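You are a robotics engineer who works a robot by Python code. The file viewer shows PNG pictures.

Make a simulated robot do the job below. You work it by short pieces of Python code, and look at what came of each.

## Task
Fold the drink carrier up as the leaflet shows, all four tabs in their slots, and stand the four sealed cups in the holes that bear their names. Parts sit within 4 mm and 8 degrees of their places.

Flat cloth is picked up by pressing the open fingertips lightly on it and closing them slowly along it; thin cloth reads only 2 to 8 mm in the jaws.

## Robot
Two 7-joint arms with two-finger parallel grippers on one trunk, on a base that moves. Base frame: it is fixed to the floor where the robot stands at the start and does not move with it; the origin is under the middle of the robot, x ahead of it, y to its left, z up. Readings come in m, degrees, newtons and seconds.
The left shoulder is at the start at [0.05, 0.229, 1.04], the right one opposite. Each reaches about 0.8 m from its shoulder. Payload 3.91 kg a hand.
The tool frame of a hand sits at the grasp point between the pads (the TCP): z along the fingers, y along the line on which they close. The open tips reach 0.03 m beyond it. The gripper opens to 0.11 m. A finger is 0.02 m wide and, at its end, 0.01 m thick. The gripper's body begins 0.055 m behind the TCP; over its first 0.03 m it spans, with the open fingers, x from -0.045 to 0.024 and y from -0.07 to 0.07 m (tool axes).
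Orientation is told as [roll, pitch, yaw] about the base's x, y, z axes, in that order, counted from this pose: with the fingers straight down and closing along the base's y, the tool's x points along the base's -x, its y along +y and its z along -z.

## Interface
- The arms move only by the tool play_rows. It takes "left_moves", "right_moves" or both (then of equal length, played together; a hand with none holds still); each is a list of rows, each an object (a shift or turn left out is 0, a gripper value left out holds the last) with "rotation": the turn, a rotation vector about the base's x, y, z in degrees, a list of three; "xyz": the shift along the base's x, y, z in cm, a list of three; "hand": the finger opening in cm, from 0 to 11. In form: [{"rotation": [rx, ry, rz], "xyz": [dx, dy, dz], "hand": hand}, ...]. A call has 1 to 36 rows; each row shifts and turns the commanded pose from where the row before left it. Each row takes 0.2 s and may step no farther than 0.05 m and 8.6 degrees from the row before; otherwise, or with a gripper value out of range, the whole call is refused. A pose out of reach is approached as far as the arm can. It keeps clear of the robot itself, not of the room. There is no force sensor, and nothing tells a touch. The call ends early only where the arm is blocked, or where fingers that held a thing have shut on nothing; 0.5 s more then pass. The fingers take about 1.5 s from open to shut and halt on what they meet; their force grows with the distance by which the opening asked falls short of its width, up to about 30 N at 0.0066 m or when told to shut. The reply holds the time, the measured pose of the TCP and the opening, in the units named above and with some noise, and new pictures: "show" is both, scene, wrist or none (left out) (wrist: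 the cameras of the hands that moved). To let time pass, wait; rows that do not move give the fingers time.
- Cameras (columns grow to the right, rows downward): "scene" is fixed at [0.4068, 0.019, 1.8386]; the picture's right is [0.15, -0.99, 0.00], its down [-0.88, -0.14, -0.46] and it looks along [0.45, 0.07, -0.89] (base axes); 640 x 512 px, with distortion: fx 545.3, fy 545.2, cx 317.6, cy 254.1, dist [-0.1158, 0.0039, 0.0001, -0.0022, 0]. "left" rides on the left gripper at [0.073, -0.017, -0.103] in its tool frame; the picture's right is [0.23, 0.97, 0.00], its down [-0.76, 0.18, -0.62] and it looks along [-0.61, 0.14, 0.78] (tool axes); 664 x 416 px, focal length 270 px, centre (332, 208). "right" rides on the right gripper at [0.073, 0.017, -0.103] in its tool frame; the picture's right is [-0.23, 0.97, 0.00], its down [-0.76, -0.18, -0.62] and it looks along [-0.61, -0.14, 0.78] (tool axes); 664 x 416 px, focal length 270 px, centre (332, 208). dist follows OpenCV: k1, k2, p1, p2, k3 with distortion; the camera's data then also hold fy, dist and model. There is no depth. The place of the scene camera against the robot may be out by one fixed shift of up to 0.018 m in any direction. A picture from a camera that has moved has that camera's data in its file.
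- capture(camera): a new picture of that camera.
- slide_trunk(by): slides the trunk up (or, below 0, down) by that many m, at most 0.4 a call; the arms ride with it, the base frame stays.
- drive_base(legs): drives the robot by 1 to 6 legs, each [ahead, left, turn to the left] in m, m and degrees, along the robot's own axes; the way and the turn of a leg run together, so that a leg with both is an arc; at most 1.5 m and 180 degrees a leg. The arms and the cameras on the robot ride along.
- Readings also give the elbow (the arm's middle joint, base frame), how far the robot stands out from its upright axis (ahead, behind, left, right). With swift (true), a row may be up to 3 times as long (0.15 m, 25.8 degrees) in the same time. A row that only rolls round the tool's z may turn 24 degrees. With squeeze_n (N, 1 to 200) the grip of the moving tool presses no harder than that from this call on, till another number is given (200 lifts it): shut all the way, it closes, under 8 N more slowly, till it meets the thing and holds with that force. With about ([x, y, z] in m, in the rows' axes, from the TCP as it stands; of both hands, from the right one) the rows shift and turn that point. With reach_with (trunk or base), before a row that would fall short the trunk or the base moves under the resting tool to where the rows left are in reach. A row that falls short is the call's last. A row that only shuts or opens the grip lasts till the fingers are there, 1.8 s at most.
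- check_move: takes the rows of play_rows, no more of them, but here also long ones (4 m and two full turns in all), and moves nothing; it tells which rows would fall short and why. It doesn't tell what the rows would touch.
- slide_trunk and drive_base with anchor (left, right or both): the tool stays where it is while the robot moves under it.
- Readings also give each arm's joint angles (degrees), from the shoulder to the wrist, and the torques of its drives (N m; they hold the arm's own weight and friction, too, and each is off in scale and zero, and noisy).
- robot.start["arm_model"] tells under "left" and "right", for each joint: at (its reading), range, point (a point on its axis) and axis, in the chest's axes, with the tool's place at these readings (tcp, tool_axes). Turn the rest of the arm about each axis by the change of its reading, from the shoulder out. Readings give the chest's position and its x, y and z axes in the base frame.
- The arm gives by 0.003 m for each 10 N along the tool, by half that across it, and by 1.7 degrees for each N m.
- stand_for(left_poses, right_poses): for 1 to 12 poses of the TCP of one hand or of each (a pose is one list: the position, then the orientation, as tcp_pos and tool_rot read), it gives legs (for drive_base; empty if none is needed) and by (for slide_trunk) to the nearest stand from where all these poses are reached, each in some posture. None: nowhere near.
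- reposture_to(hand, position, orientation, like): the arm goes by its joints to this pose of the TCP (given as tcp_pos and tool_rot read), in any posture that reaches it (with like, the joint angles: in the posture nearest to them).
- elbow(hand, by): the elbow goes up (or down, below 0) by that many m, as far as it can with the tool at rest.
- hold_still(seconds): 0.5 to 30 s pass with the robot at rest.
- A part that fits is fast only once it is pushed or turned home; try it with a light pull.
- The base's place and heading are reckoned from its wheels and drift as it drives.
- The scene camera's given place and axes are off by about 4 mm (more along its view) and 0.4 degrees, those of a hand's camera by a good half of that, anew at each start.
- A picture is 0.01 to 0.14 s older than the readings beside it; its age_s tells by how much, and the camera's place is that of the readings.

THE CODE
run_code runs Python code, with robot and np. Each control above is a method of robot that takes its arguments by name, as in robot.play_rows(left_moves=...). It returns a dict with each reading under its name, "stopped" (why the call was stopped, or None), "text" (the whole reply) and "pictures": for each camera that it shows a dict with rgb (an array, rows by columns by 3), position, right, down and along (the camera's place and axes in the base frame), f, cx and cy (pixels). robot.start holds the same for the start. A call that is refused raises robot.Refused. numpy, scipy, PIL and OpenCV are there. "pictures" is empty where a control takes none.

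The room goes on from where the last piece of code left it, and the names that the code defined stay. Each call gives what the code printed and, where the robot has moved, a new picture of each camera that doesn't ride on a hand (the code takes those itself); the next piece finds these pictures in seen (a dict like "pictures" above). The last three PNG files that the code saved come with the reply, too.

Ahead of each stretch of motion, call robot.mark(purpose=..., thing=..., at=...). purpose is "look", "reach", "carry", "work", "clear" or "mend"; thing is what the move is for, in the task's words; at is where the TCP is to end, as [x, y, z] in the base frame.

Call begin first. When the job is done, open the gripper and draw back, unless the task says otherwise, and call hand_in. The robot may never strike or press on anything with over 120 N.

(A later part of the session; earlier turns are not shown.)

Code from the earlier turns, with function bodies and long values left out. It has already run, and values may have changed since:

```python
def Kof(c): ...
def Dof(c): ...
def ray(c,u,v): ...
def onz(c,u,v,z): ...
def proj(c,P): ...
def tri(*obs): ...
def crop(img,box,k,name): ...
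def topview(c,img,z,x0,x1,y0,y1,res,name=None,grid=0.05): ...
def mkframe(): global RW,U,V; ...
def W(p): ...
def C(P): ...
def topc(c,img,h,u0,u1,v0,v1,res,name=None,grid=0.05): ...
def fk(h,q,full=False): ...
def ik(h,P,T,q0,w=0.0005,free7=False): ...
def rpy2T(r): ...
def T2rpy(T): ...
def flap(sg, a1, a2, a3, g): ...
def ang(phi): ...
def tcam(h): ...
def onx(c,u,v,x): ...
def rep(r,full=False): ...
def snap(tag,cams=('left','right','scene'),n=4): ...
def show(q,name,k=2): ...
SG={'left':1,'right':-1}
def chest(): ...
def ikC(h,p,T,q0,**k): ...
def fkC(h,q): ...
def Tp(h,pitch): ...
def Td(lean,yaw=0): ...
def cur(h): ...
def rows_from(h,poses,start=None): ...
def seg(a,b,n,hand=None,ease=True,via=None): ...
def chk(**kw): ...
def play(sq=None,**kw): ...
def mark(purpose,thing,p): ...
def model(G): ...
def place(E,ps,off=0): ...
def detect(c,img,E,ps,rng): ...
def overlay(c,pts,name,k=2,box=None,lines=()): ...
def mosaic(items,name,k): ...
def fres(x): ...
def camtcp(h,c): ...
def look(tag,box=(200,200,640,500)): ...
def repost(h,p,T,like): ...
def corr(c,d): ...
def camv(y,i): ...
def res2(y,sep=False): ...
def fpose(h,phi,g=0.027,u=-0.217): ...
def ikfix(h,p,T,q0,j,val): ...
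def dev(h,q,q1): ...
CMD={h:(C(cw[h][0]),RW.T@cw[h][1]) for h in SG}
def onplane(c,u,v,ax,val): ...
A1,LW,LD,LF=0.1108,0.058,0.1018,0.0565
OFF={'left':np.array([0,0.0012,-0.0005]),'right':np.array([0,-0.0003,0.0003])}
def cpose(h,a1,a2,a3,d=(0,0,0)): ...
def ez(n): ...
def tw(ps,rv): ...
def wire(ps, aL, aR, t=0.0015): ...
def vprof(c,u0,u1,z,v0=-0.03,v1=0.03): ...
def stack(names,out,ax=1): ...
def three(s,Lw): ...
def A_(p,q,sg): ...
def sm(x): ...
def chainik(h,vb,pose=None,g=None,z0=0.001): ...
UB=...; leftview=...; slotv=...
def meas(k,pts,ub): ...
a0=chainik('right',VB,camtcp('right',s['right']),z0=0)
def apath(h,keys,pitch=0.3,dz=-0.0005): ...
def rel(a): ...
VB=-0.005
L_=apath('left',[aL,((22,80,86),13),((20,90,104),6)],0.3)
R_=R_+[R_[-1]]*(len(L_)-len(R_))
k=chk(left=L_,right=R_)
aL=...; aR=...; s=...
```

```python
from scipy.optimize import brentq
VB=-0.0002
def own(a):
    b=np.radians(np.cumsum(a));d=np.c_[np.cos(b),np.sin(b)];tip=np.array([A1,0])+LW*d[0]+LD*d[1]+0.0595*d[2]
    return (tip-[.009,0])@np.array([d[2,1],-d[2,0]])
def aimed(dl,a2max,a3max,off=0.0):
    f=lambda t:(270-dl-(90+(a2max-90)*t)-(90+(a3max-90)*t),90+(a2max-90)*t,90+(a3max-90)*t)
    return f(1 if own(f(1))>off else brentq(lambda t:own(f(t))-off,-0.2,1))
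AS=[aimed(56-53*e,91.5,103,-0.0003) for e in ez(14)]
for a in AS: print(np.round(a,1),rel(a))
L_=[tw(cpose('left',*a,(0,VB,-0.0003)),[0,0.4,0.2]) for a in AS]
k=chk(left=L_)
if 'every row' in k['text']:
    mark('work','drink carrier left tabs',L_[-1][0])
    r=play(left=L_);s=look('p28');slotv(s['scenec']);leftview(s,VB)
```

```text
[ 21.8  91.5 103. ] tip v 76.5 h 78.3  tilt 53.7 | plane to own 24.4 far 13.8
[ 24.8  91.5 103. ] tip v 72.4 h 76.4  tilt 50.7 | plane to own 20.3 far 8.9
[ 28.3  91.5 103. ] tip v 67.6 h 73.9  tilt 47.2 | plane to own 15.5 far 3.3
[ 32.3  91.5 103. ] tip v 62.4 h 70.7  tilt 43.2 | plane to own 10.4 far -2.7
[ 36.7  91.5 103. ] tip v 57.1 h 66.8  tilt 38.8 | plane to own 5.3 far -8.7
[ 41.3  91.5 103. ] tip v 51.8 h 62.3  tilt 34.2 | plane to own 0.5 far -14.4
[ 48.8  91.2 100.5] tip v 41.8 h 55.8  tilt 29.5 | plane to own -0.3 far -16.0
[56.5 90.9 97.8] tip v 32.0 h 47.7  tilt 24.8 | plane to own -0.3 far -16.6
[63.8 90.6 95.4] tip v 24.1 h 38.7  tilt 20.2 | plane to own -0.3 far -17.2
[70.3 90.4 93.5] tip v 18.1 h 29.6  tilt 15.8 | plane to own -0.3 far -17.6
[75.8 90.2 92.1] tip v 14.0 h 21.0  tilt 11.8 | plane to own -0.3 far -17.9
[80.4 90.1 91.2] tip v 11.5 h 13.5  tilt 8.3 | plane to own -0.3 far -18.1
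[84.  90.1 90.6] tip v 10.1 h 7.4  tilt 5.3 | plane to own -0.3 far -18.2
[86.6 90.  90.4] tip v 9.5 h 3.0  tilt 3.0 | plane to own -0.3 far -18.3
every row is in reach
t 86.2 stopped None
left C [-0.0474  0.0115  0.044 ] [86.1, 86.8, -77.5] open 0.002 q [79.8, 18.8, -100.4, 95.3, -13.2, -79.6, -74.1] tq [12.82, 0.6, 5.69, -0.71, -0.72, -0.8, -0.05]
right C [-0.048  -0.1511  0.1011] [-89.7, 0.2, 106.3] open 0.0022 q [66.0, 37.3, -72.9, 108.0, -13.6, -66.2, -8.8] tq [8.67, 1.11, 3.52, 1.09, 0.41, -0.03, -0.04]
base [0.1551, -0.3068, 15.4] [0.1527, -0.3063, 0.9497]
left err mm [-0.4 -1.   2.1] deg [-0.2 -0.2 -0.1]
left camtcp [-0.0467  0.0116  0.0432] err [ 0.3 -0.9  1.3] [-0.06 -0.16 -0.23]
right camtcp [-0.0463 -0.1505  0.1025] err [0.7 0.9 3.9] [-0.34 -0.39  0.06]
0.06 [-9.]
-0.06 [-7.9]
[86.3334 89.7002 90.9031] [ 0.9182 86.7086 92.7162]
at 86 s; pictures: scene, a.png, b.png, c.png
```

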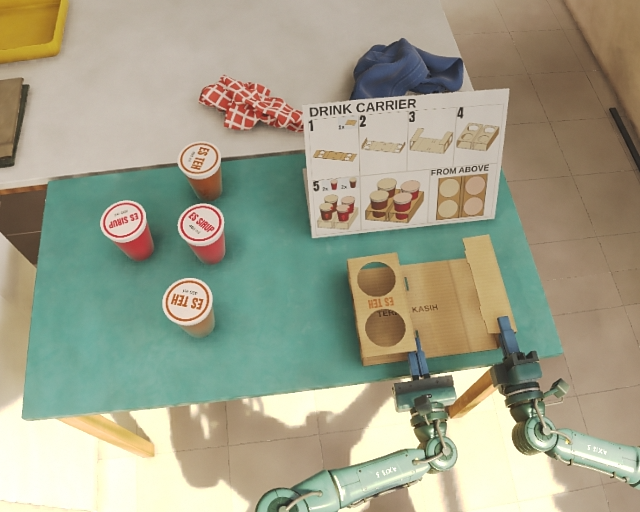

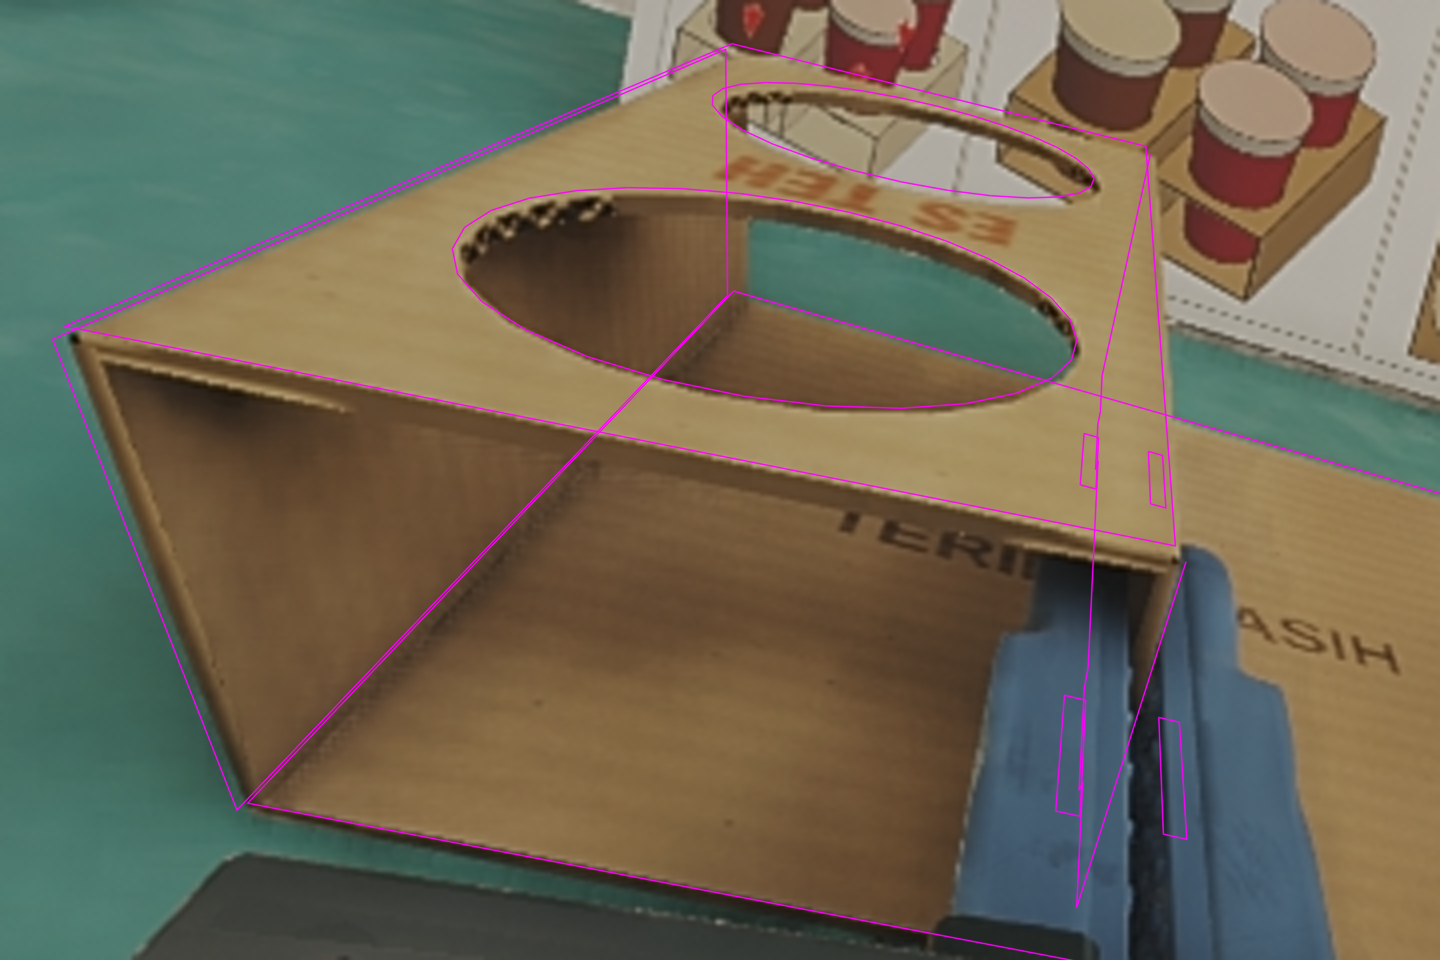

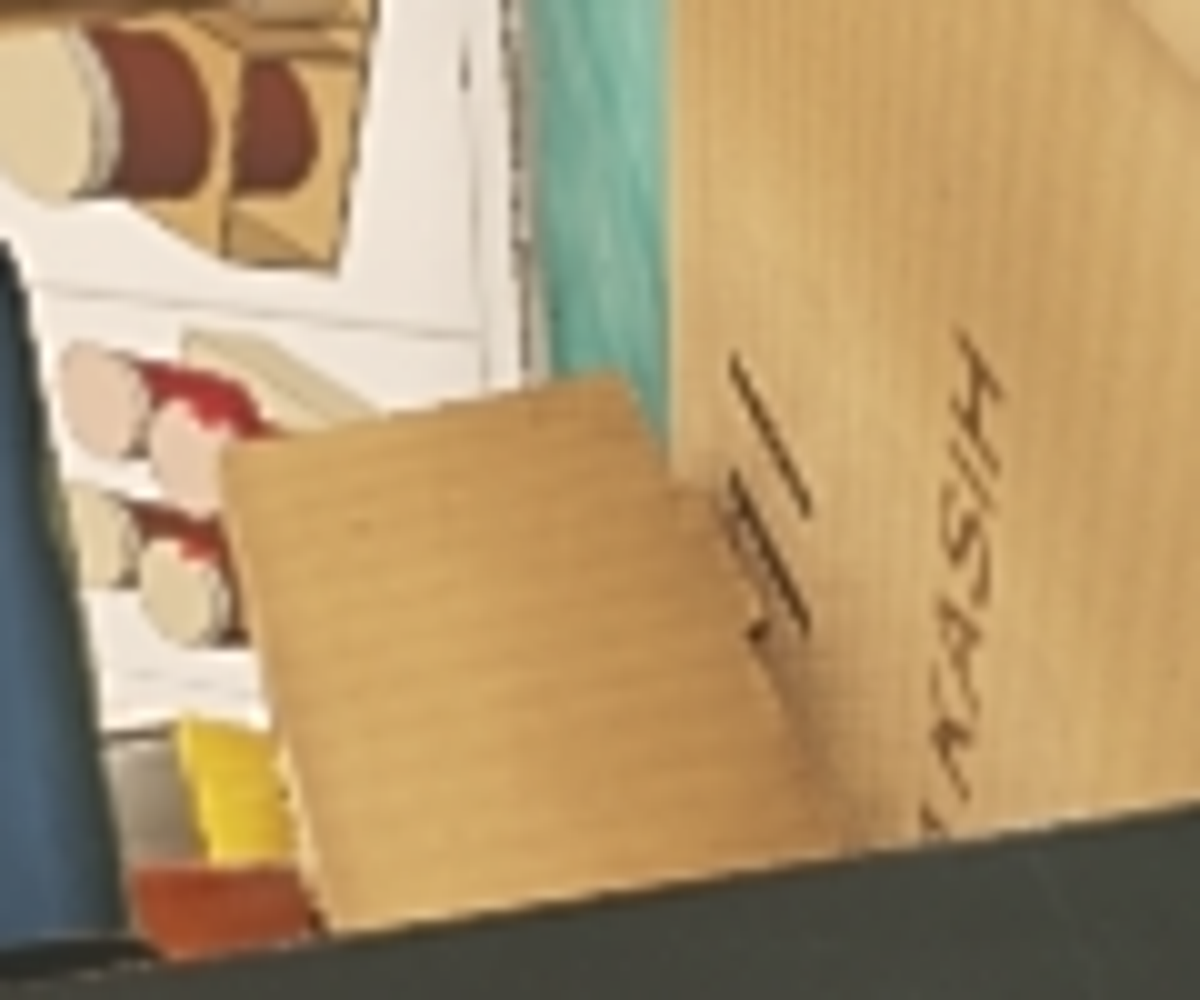

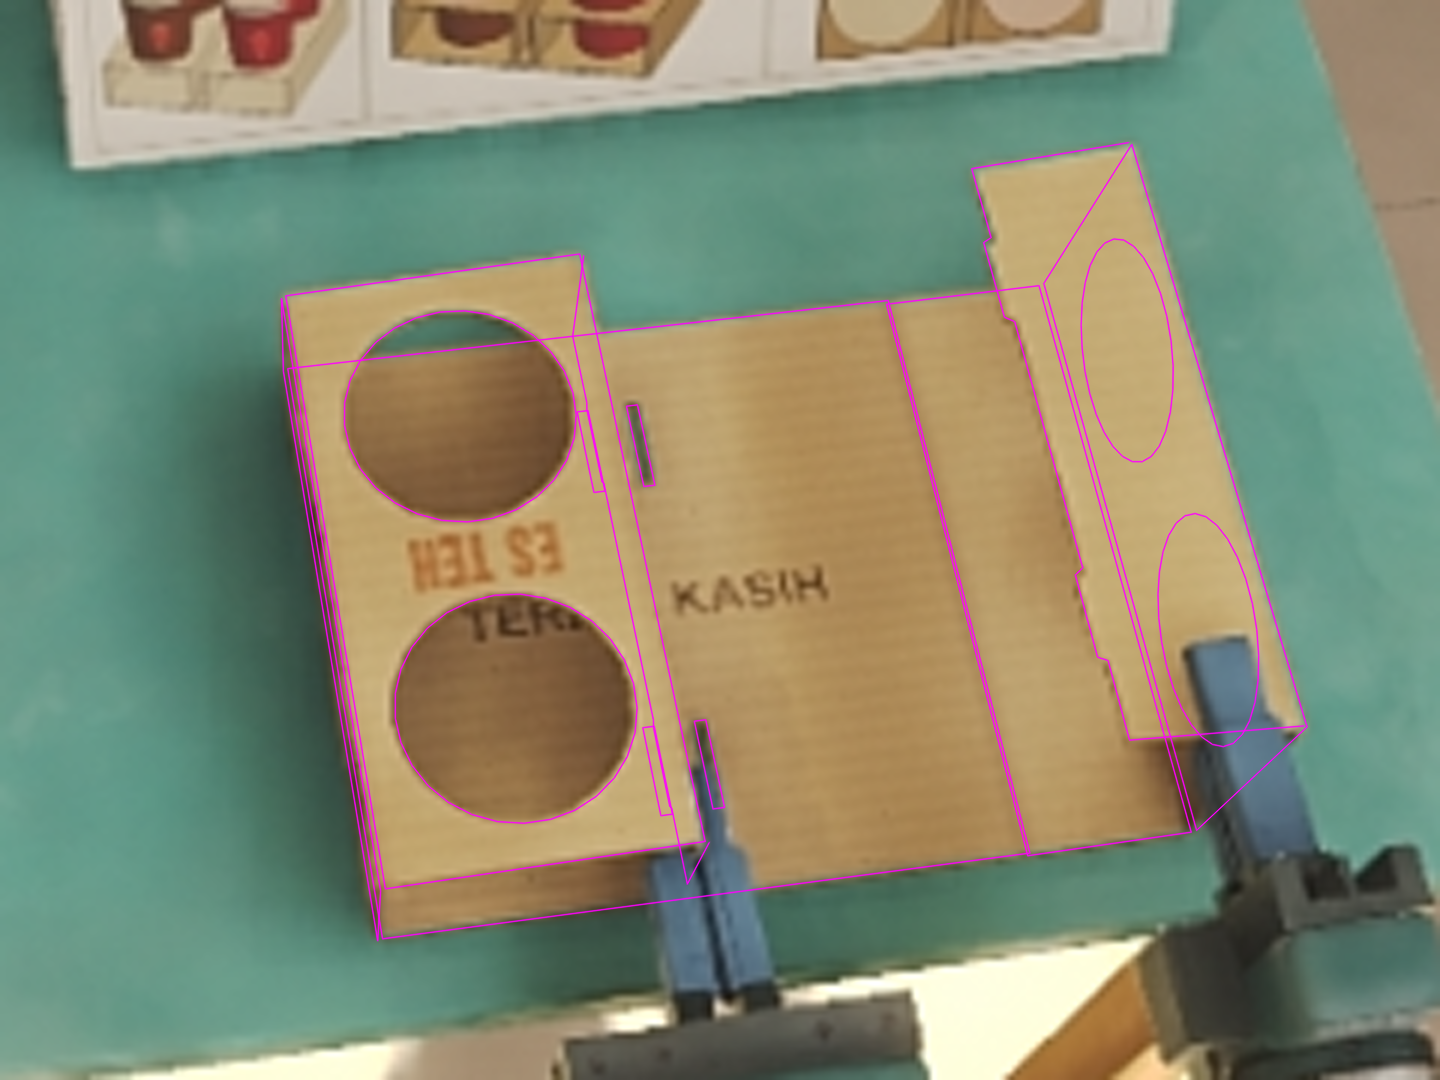

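```python
L_=[tw(cpose('left',a,90,90,(0,VB-0.0002,dz)),[0,pt,0.2]) for a,dz,pt in((88.3,-0.0005,0.6),(90,-0.0005,0.9),(90,-0.0025,1.4),(90,-0.0045,2.0),(90,-0.0055,2.3),(90,-0.0055,2.3))]
mark('work','drink carrier left tabs',L_[-1][0])
r=play(left=L_);s=look('p29');slotv(s['scenec']);leftview(s,VB)
```

```text
t 87.4 stopped None
left C [-0.0476  0.0097  0.0358] [-4.8, 89.3, -168.6] open 0.002 q [80.7, 17.9, -102.4, 94.5, -12.2, -79.7, -75.6] tq [8.81, 0.79, 3.19, -0.06, 1.07, -0.39, -0.09]
right C [-0.0479 -0.1513  0.1011] [-89.7, 0.2, 106.3] open 0.0022 q [66.0, 37.3, -72.9, 108.0, -13.6, -66.2, -8.7] tq [8.83, 0.92, 3.52, 1.38, 0.39, 0.06, -0.08]
base [0.1551, -0.3068, 15.4] [0.1524, -0.3064, 0.9495]
left err mm [-0.6 -0.1  5.1] deg [ 0.1 -1.6 -0.3]
left camtcp [-0.0473  0.0083  0.0359] err [-0.3 -1.5  5.2] [ 0.14 -1.6  -0.2 ]
right camtcp [-0.0463 -0.1507  0.1025] err [0.7 0.7 3.9] [-0.31 -0.4   0.01]
0.06 [-8.8]
-0.06 [-7.6]
[90.5259 89.6515 89.9656] [ 0.8618 86.651  92.7983]
at 87 s; pictures: scene, a.png, b.png, c.png
```

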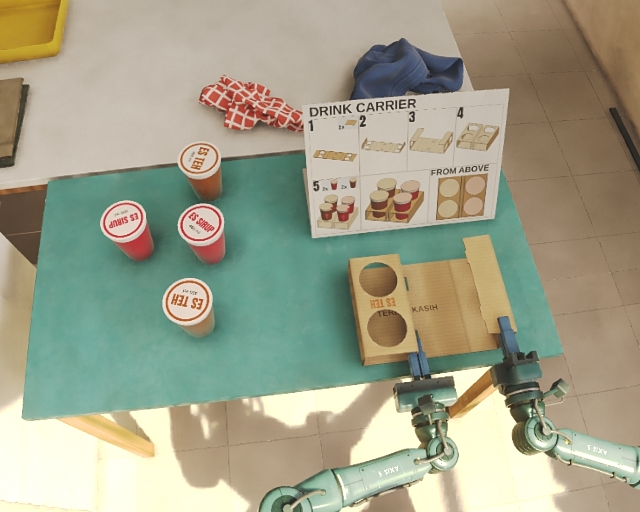

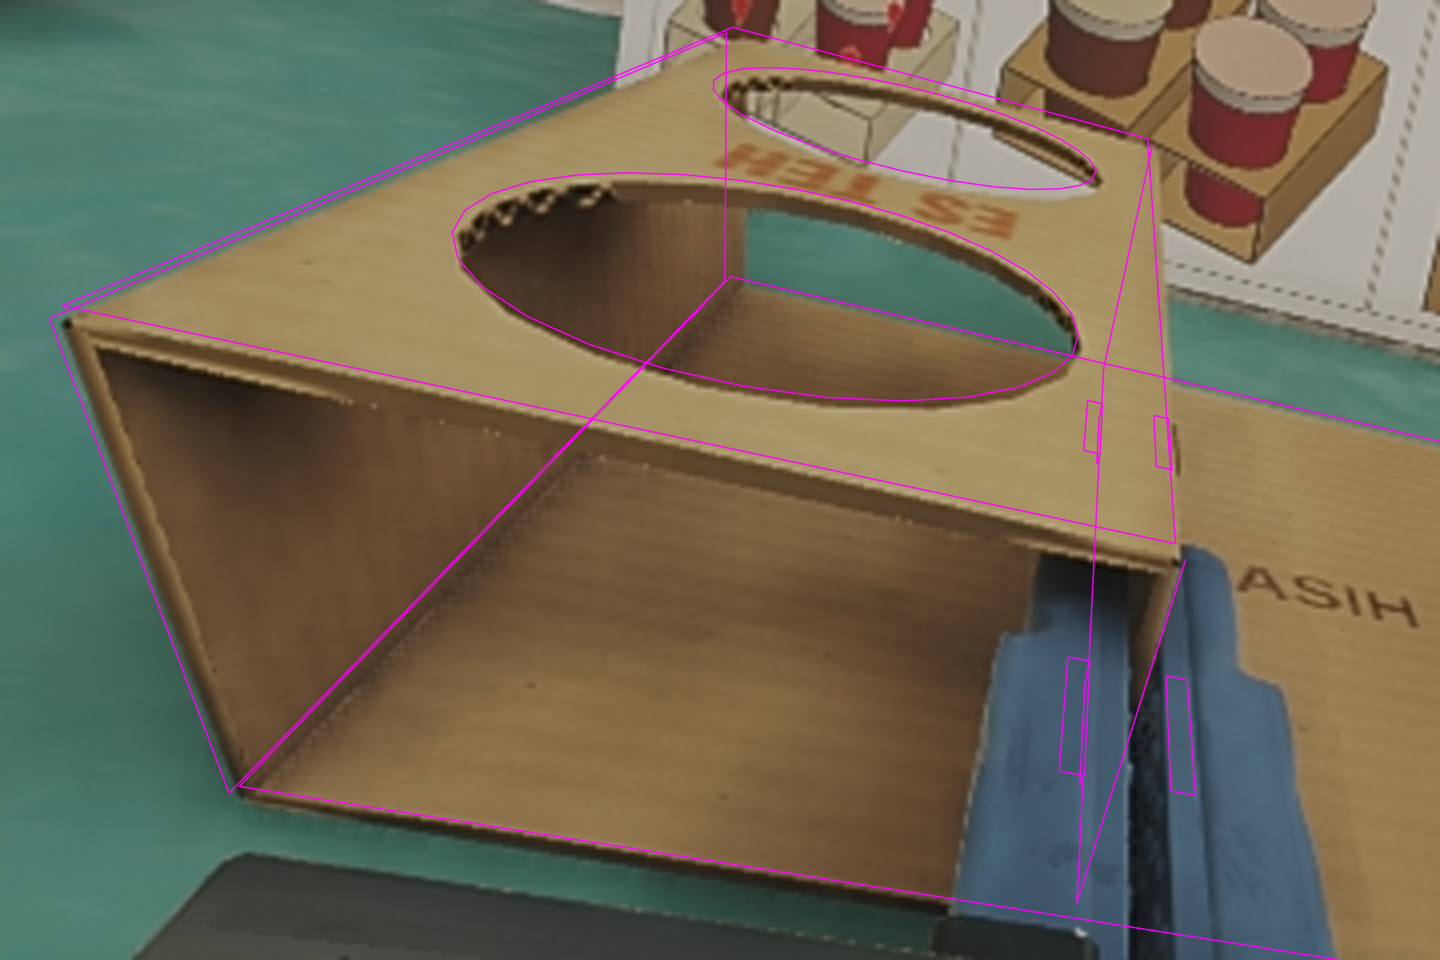

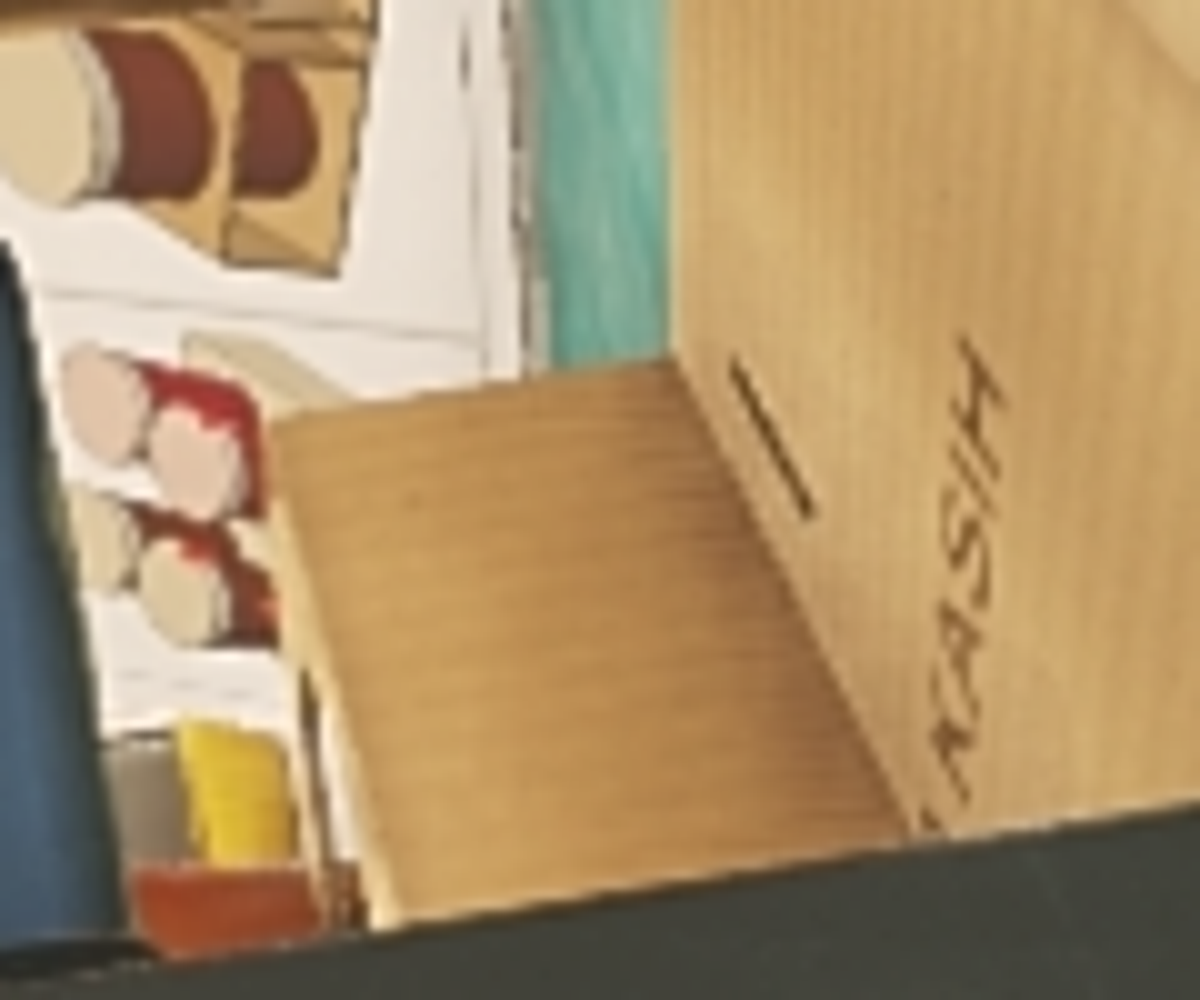

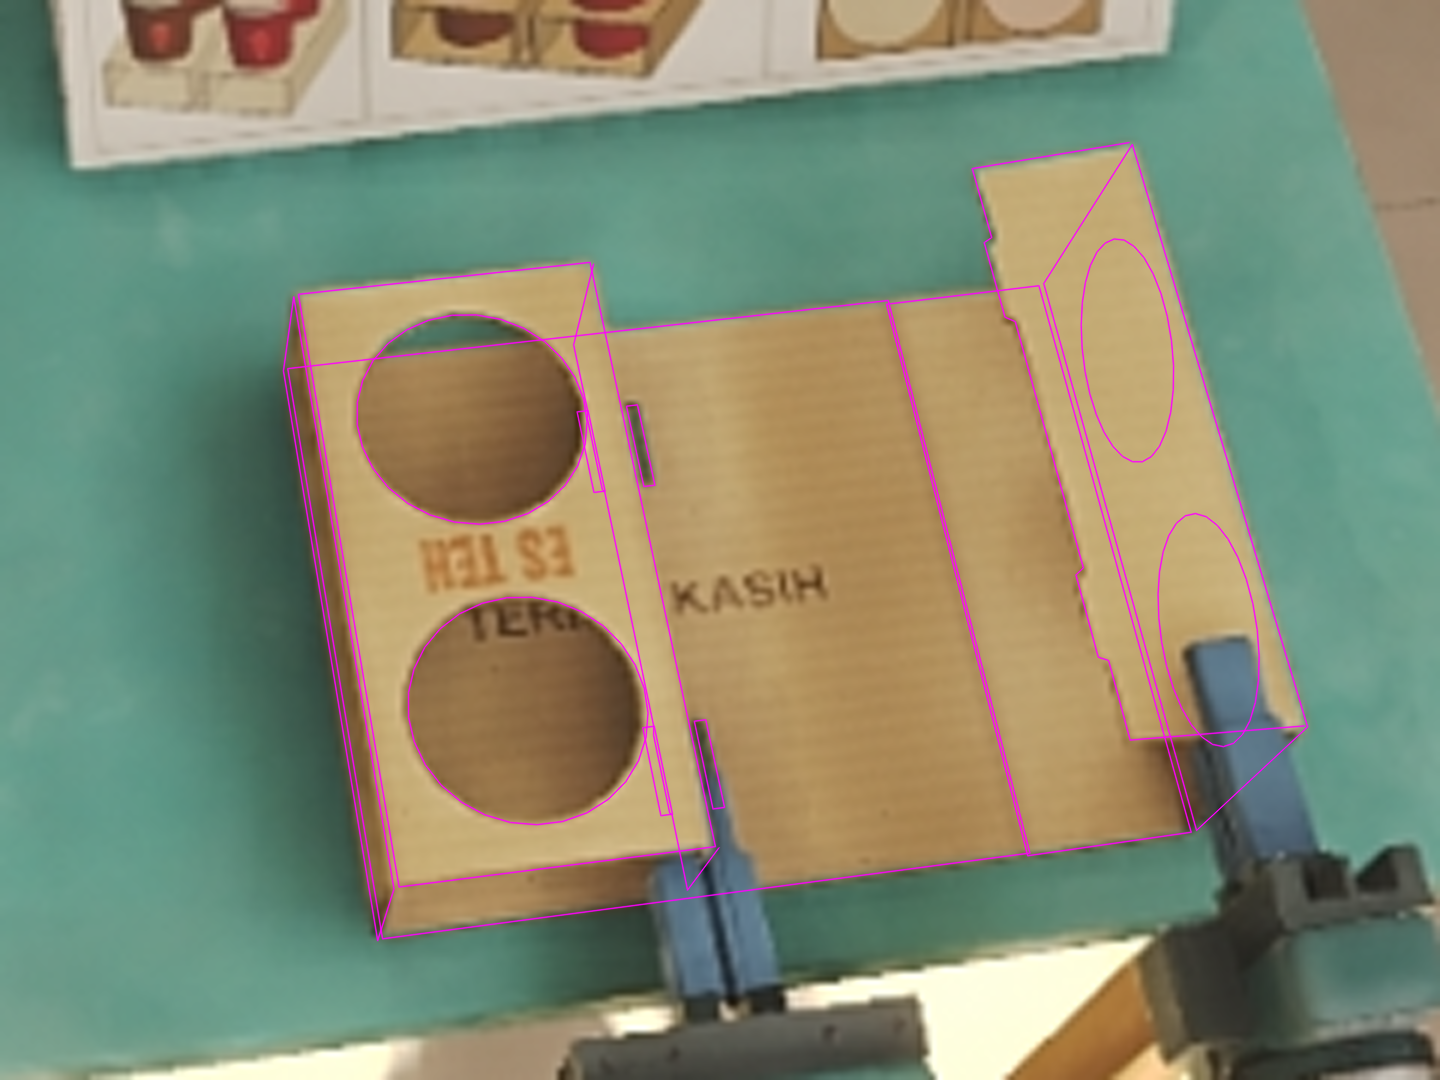

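```python
L_=[tw(cpose('left',90,90,90,(0,VB-0.0002,dz)),[0,pt,0.2]) for dz,pt in((-0.002,1.4),(0.001,1.1),(0.004,1.0))]
mark('work','drink carrier left tabs',L_[-1][0])
r=play(left=L_);s=look('p30');slotv(s['scenec']);leftview(s,VB)
```

```text
t 88.3 stopped None
left C [-0.0471  0.0097  0.0419] [2.2, 89.3, -161.5] open 0.002 q [81.1, 18.2, -102.0, 95.1, -11.7, -80.0, -76.1] tq [13.65, 1.3, 5.94, 0.04, -0.6, -0.87, -0.11]
right C [-0.0481 -0.1509  0.1011] [-89.7, 0.3, 106.4] open 0.0022 q [66.1, 37.3, -72.9, 108.1, -13.6, -66.2, -8.8] tq [8.63, 1.69, 3.5, 1.06, 0.43, -0.12, -0.06]
base [0.1551, -0.3068, 15.4] [0.1528, -0.3063, 0.9493]
left err mm [-0.1 -0.1  1.7] deg [-0.  -0.3 -0.2]
left camtcp [-0.0482  0.0093  0.0406] err [-1.2 -0.5  0.4] [ 0.03 -0.25 -0.19]
right camtcp [-0.0464 -0.1502  0.1025] err [0.6 1.2 3.9] [-0.32 -0.41  0.17]
0.06 [-8.2]
-0.06 [-7.7]
[89.6387 87.8753 92.5174] [ 0.8539 86.9322 92.5297]
at 88 s; pictures: scene, a.png, b.png, c.png
```

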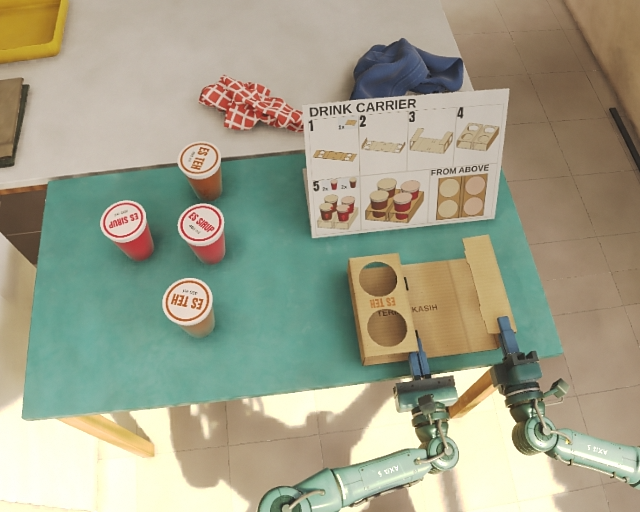

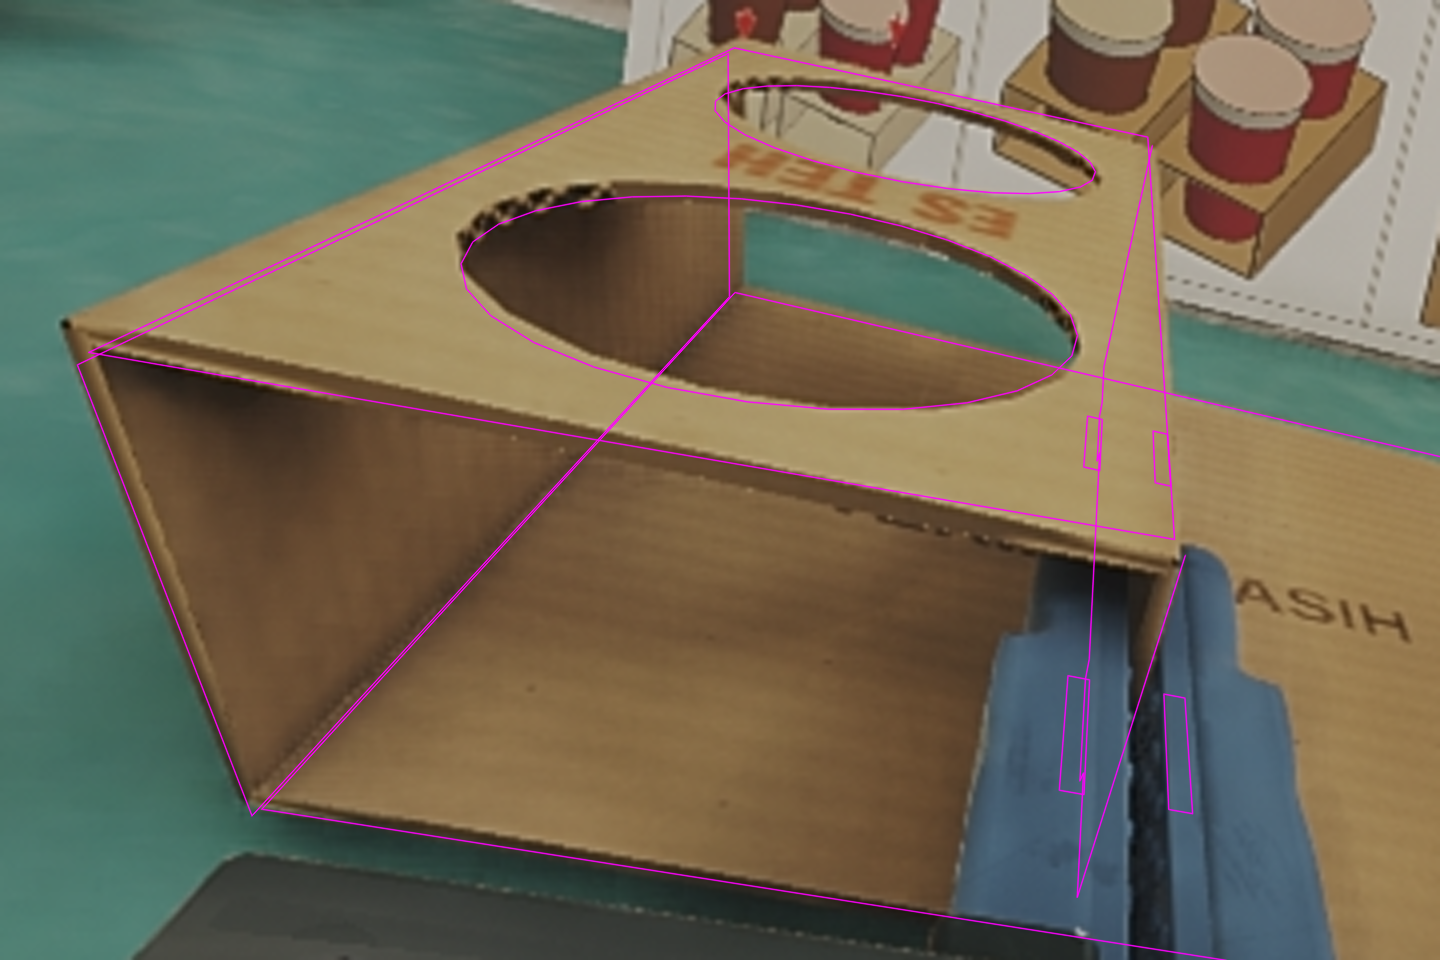

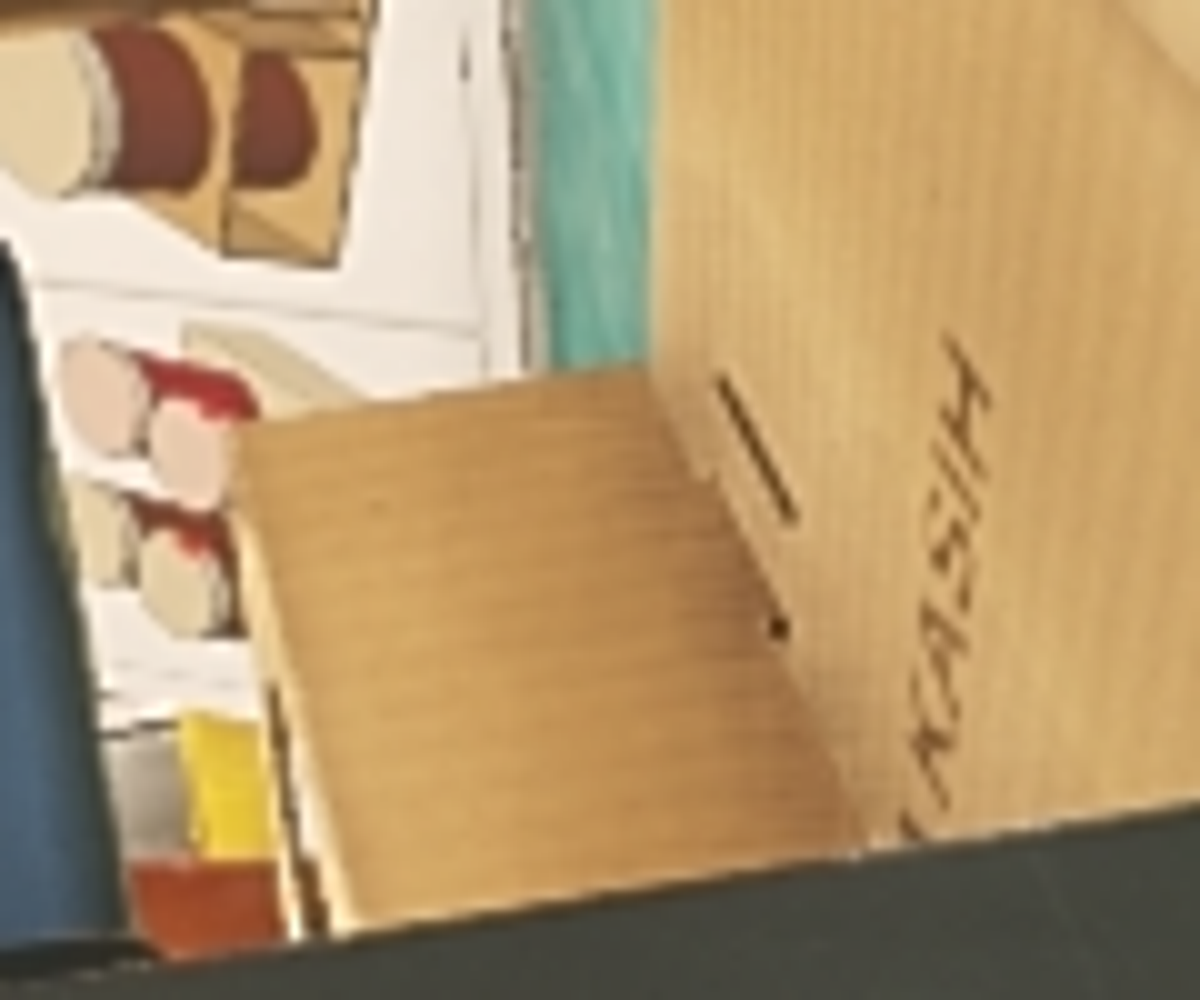

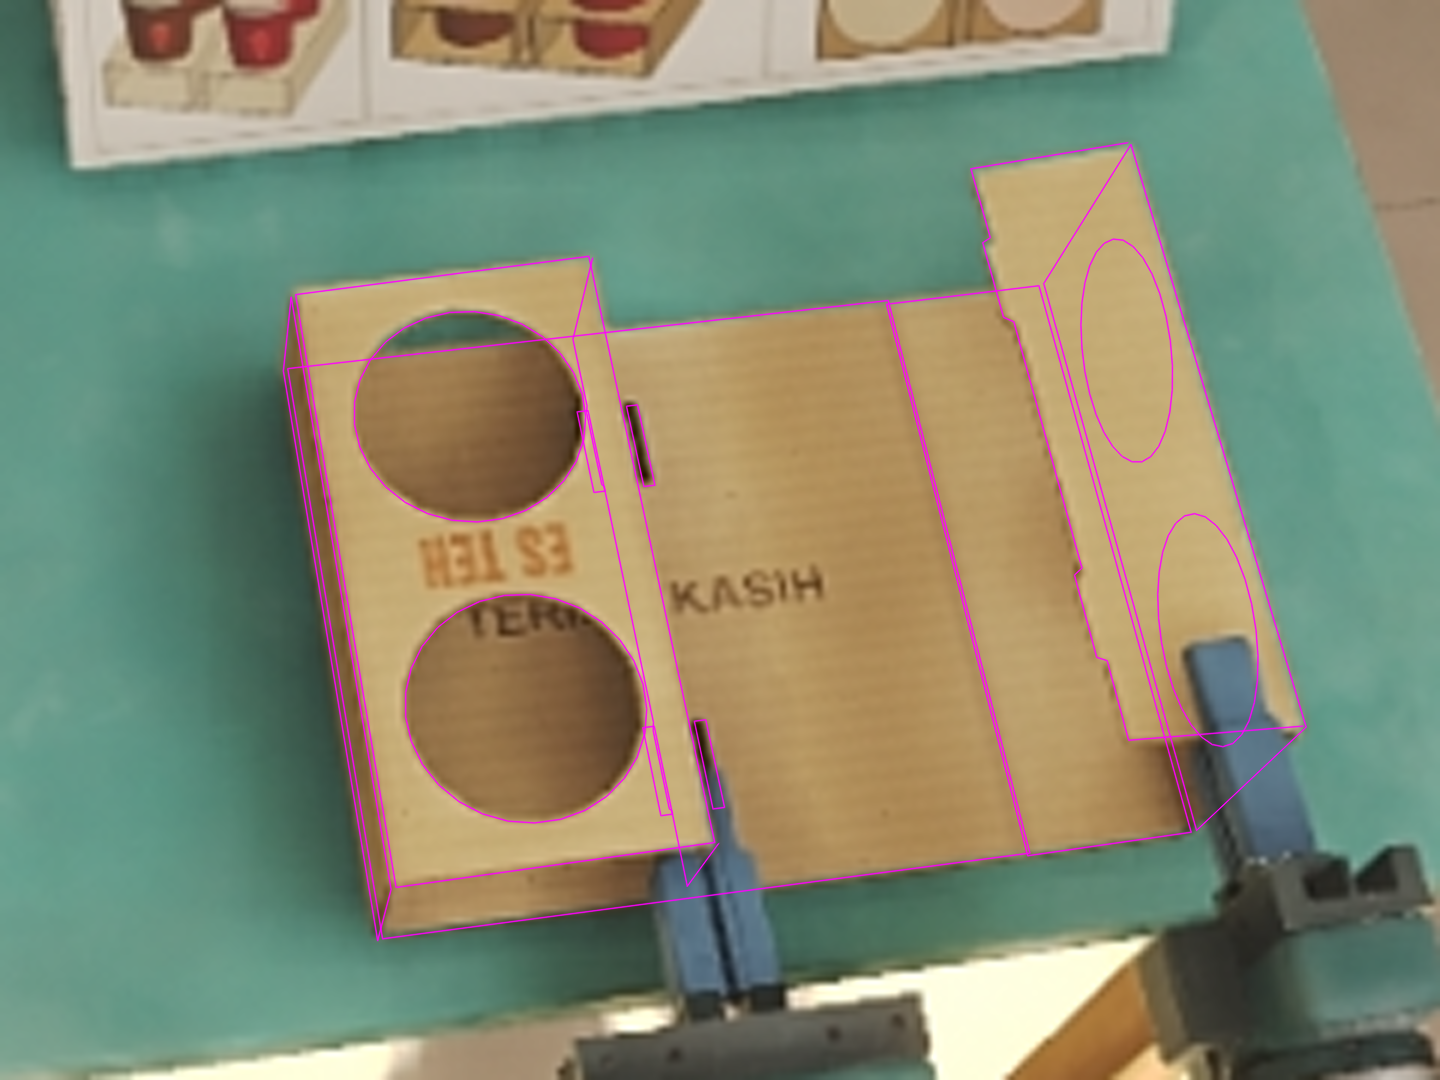

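```python
L_=[tw(cpose('left',90,90,90,(0,VB+0.0002,dz)),[0,pt,0.2]) for dz,pt in((0.001,1.1),(-0.002,1.5),(-0.005,2.2),(-0.008,2.9),(-0.011,3.6),(-0.011,3.6))]
mark('work','drink carrier left tabs',L_[-1][0])
r=play(left=L_);s=look('p31');slotv(s['scenec']);leftview(s,VB)
```

```text
t 89.9 stopped None
left C [-0.0484  0.0097  0.0369] [4.4, 88.5, -159.1] open 0.0021 q [80.5, 18.1, -101.8, 94.7, -11.4, -79.5, -76.2] tq [4.56, 0.1, 0.83, 0.67, 2.52, 0.36, -0.08]
right C [-0.0481 -0.1512  0.1011] [-89.7, 0.2, 106.4] open 0.0022 q [66.0, 37.3, -72.9, 107.9, -13.6, -66.0, -8.7] tq [9.22, 0.95, 3.6, 1.66, 0.31, -0.1, -0.12]
base [0.1551, -0.3068, 15.4] [0.1523, -0.3086, 0.9496]
left err mm [-1.4 -0.5 11.7] deg [-0.1 -2.1 -0. ]
left camtcp [-0.0471  0.0098  0.0365] err [-0.1 -0.4 11.3] [-0.02 -2.15 -0.02]
right camtcp [-0.0464 -0.1506  0.1025] err [0.6 0.8 3.9] [-0.29 -0.4   0.11]
0.06 [-7.5]
-0.06 [-6.7]
[89.0388 90.8042 90.1328] [ 0.8854 86.6782 92.7276]
at 90 s; pictures: scene, a.png, b.png, c.png
```

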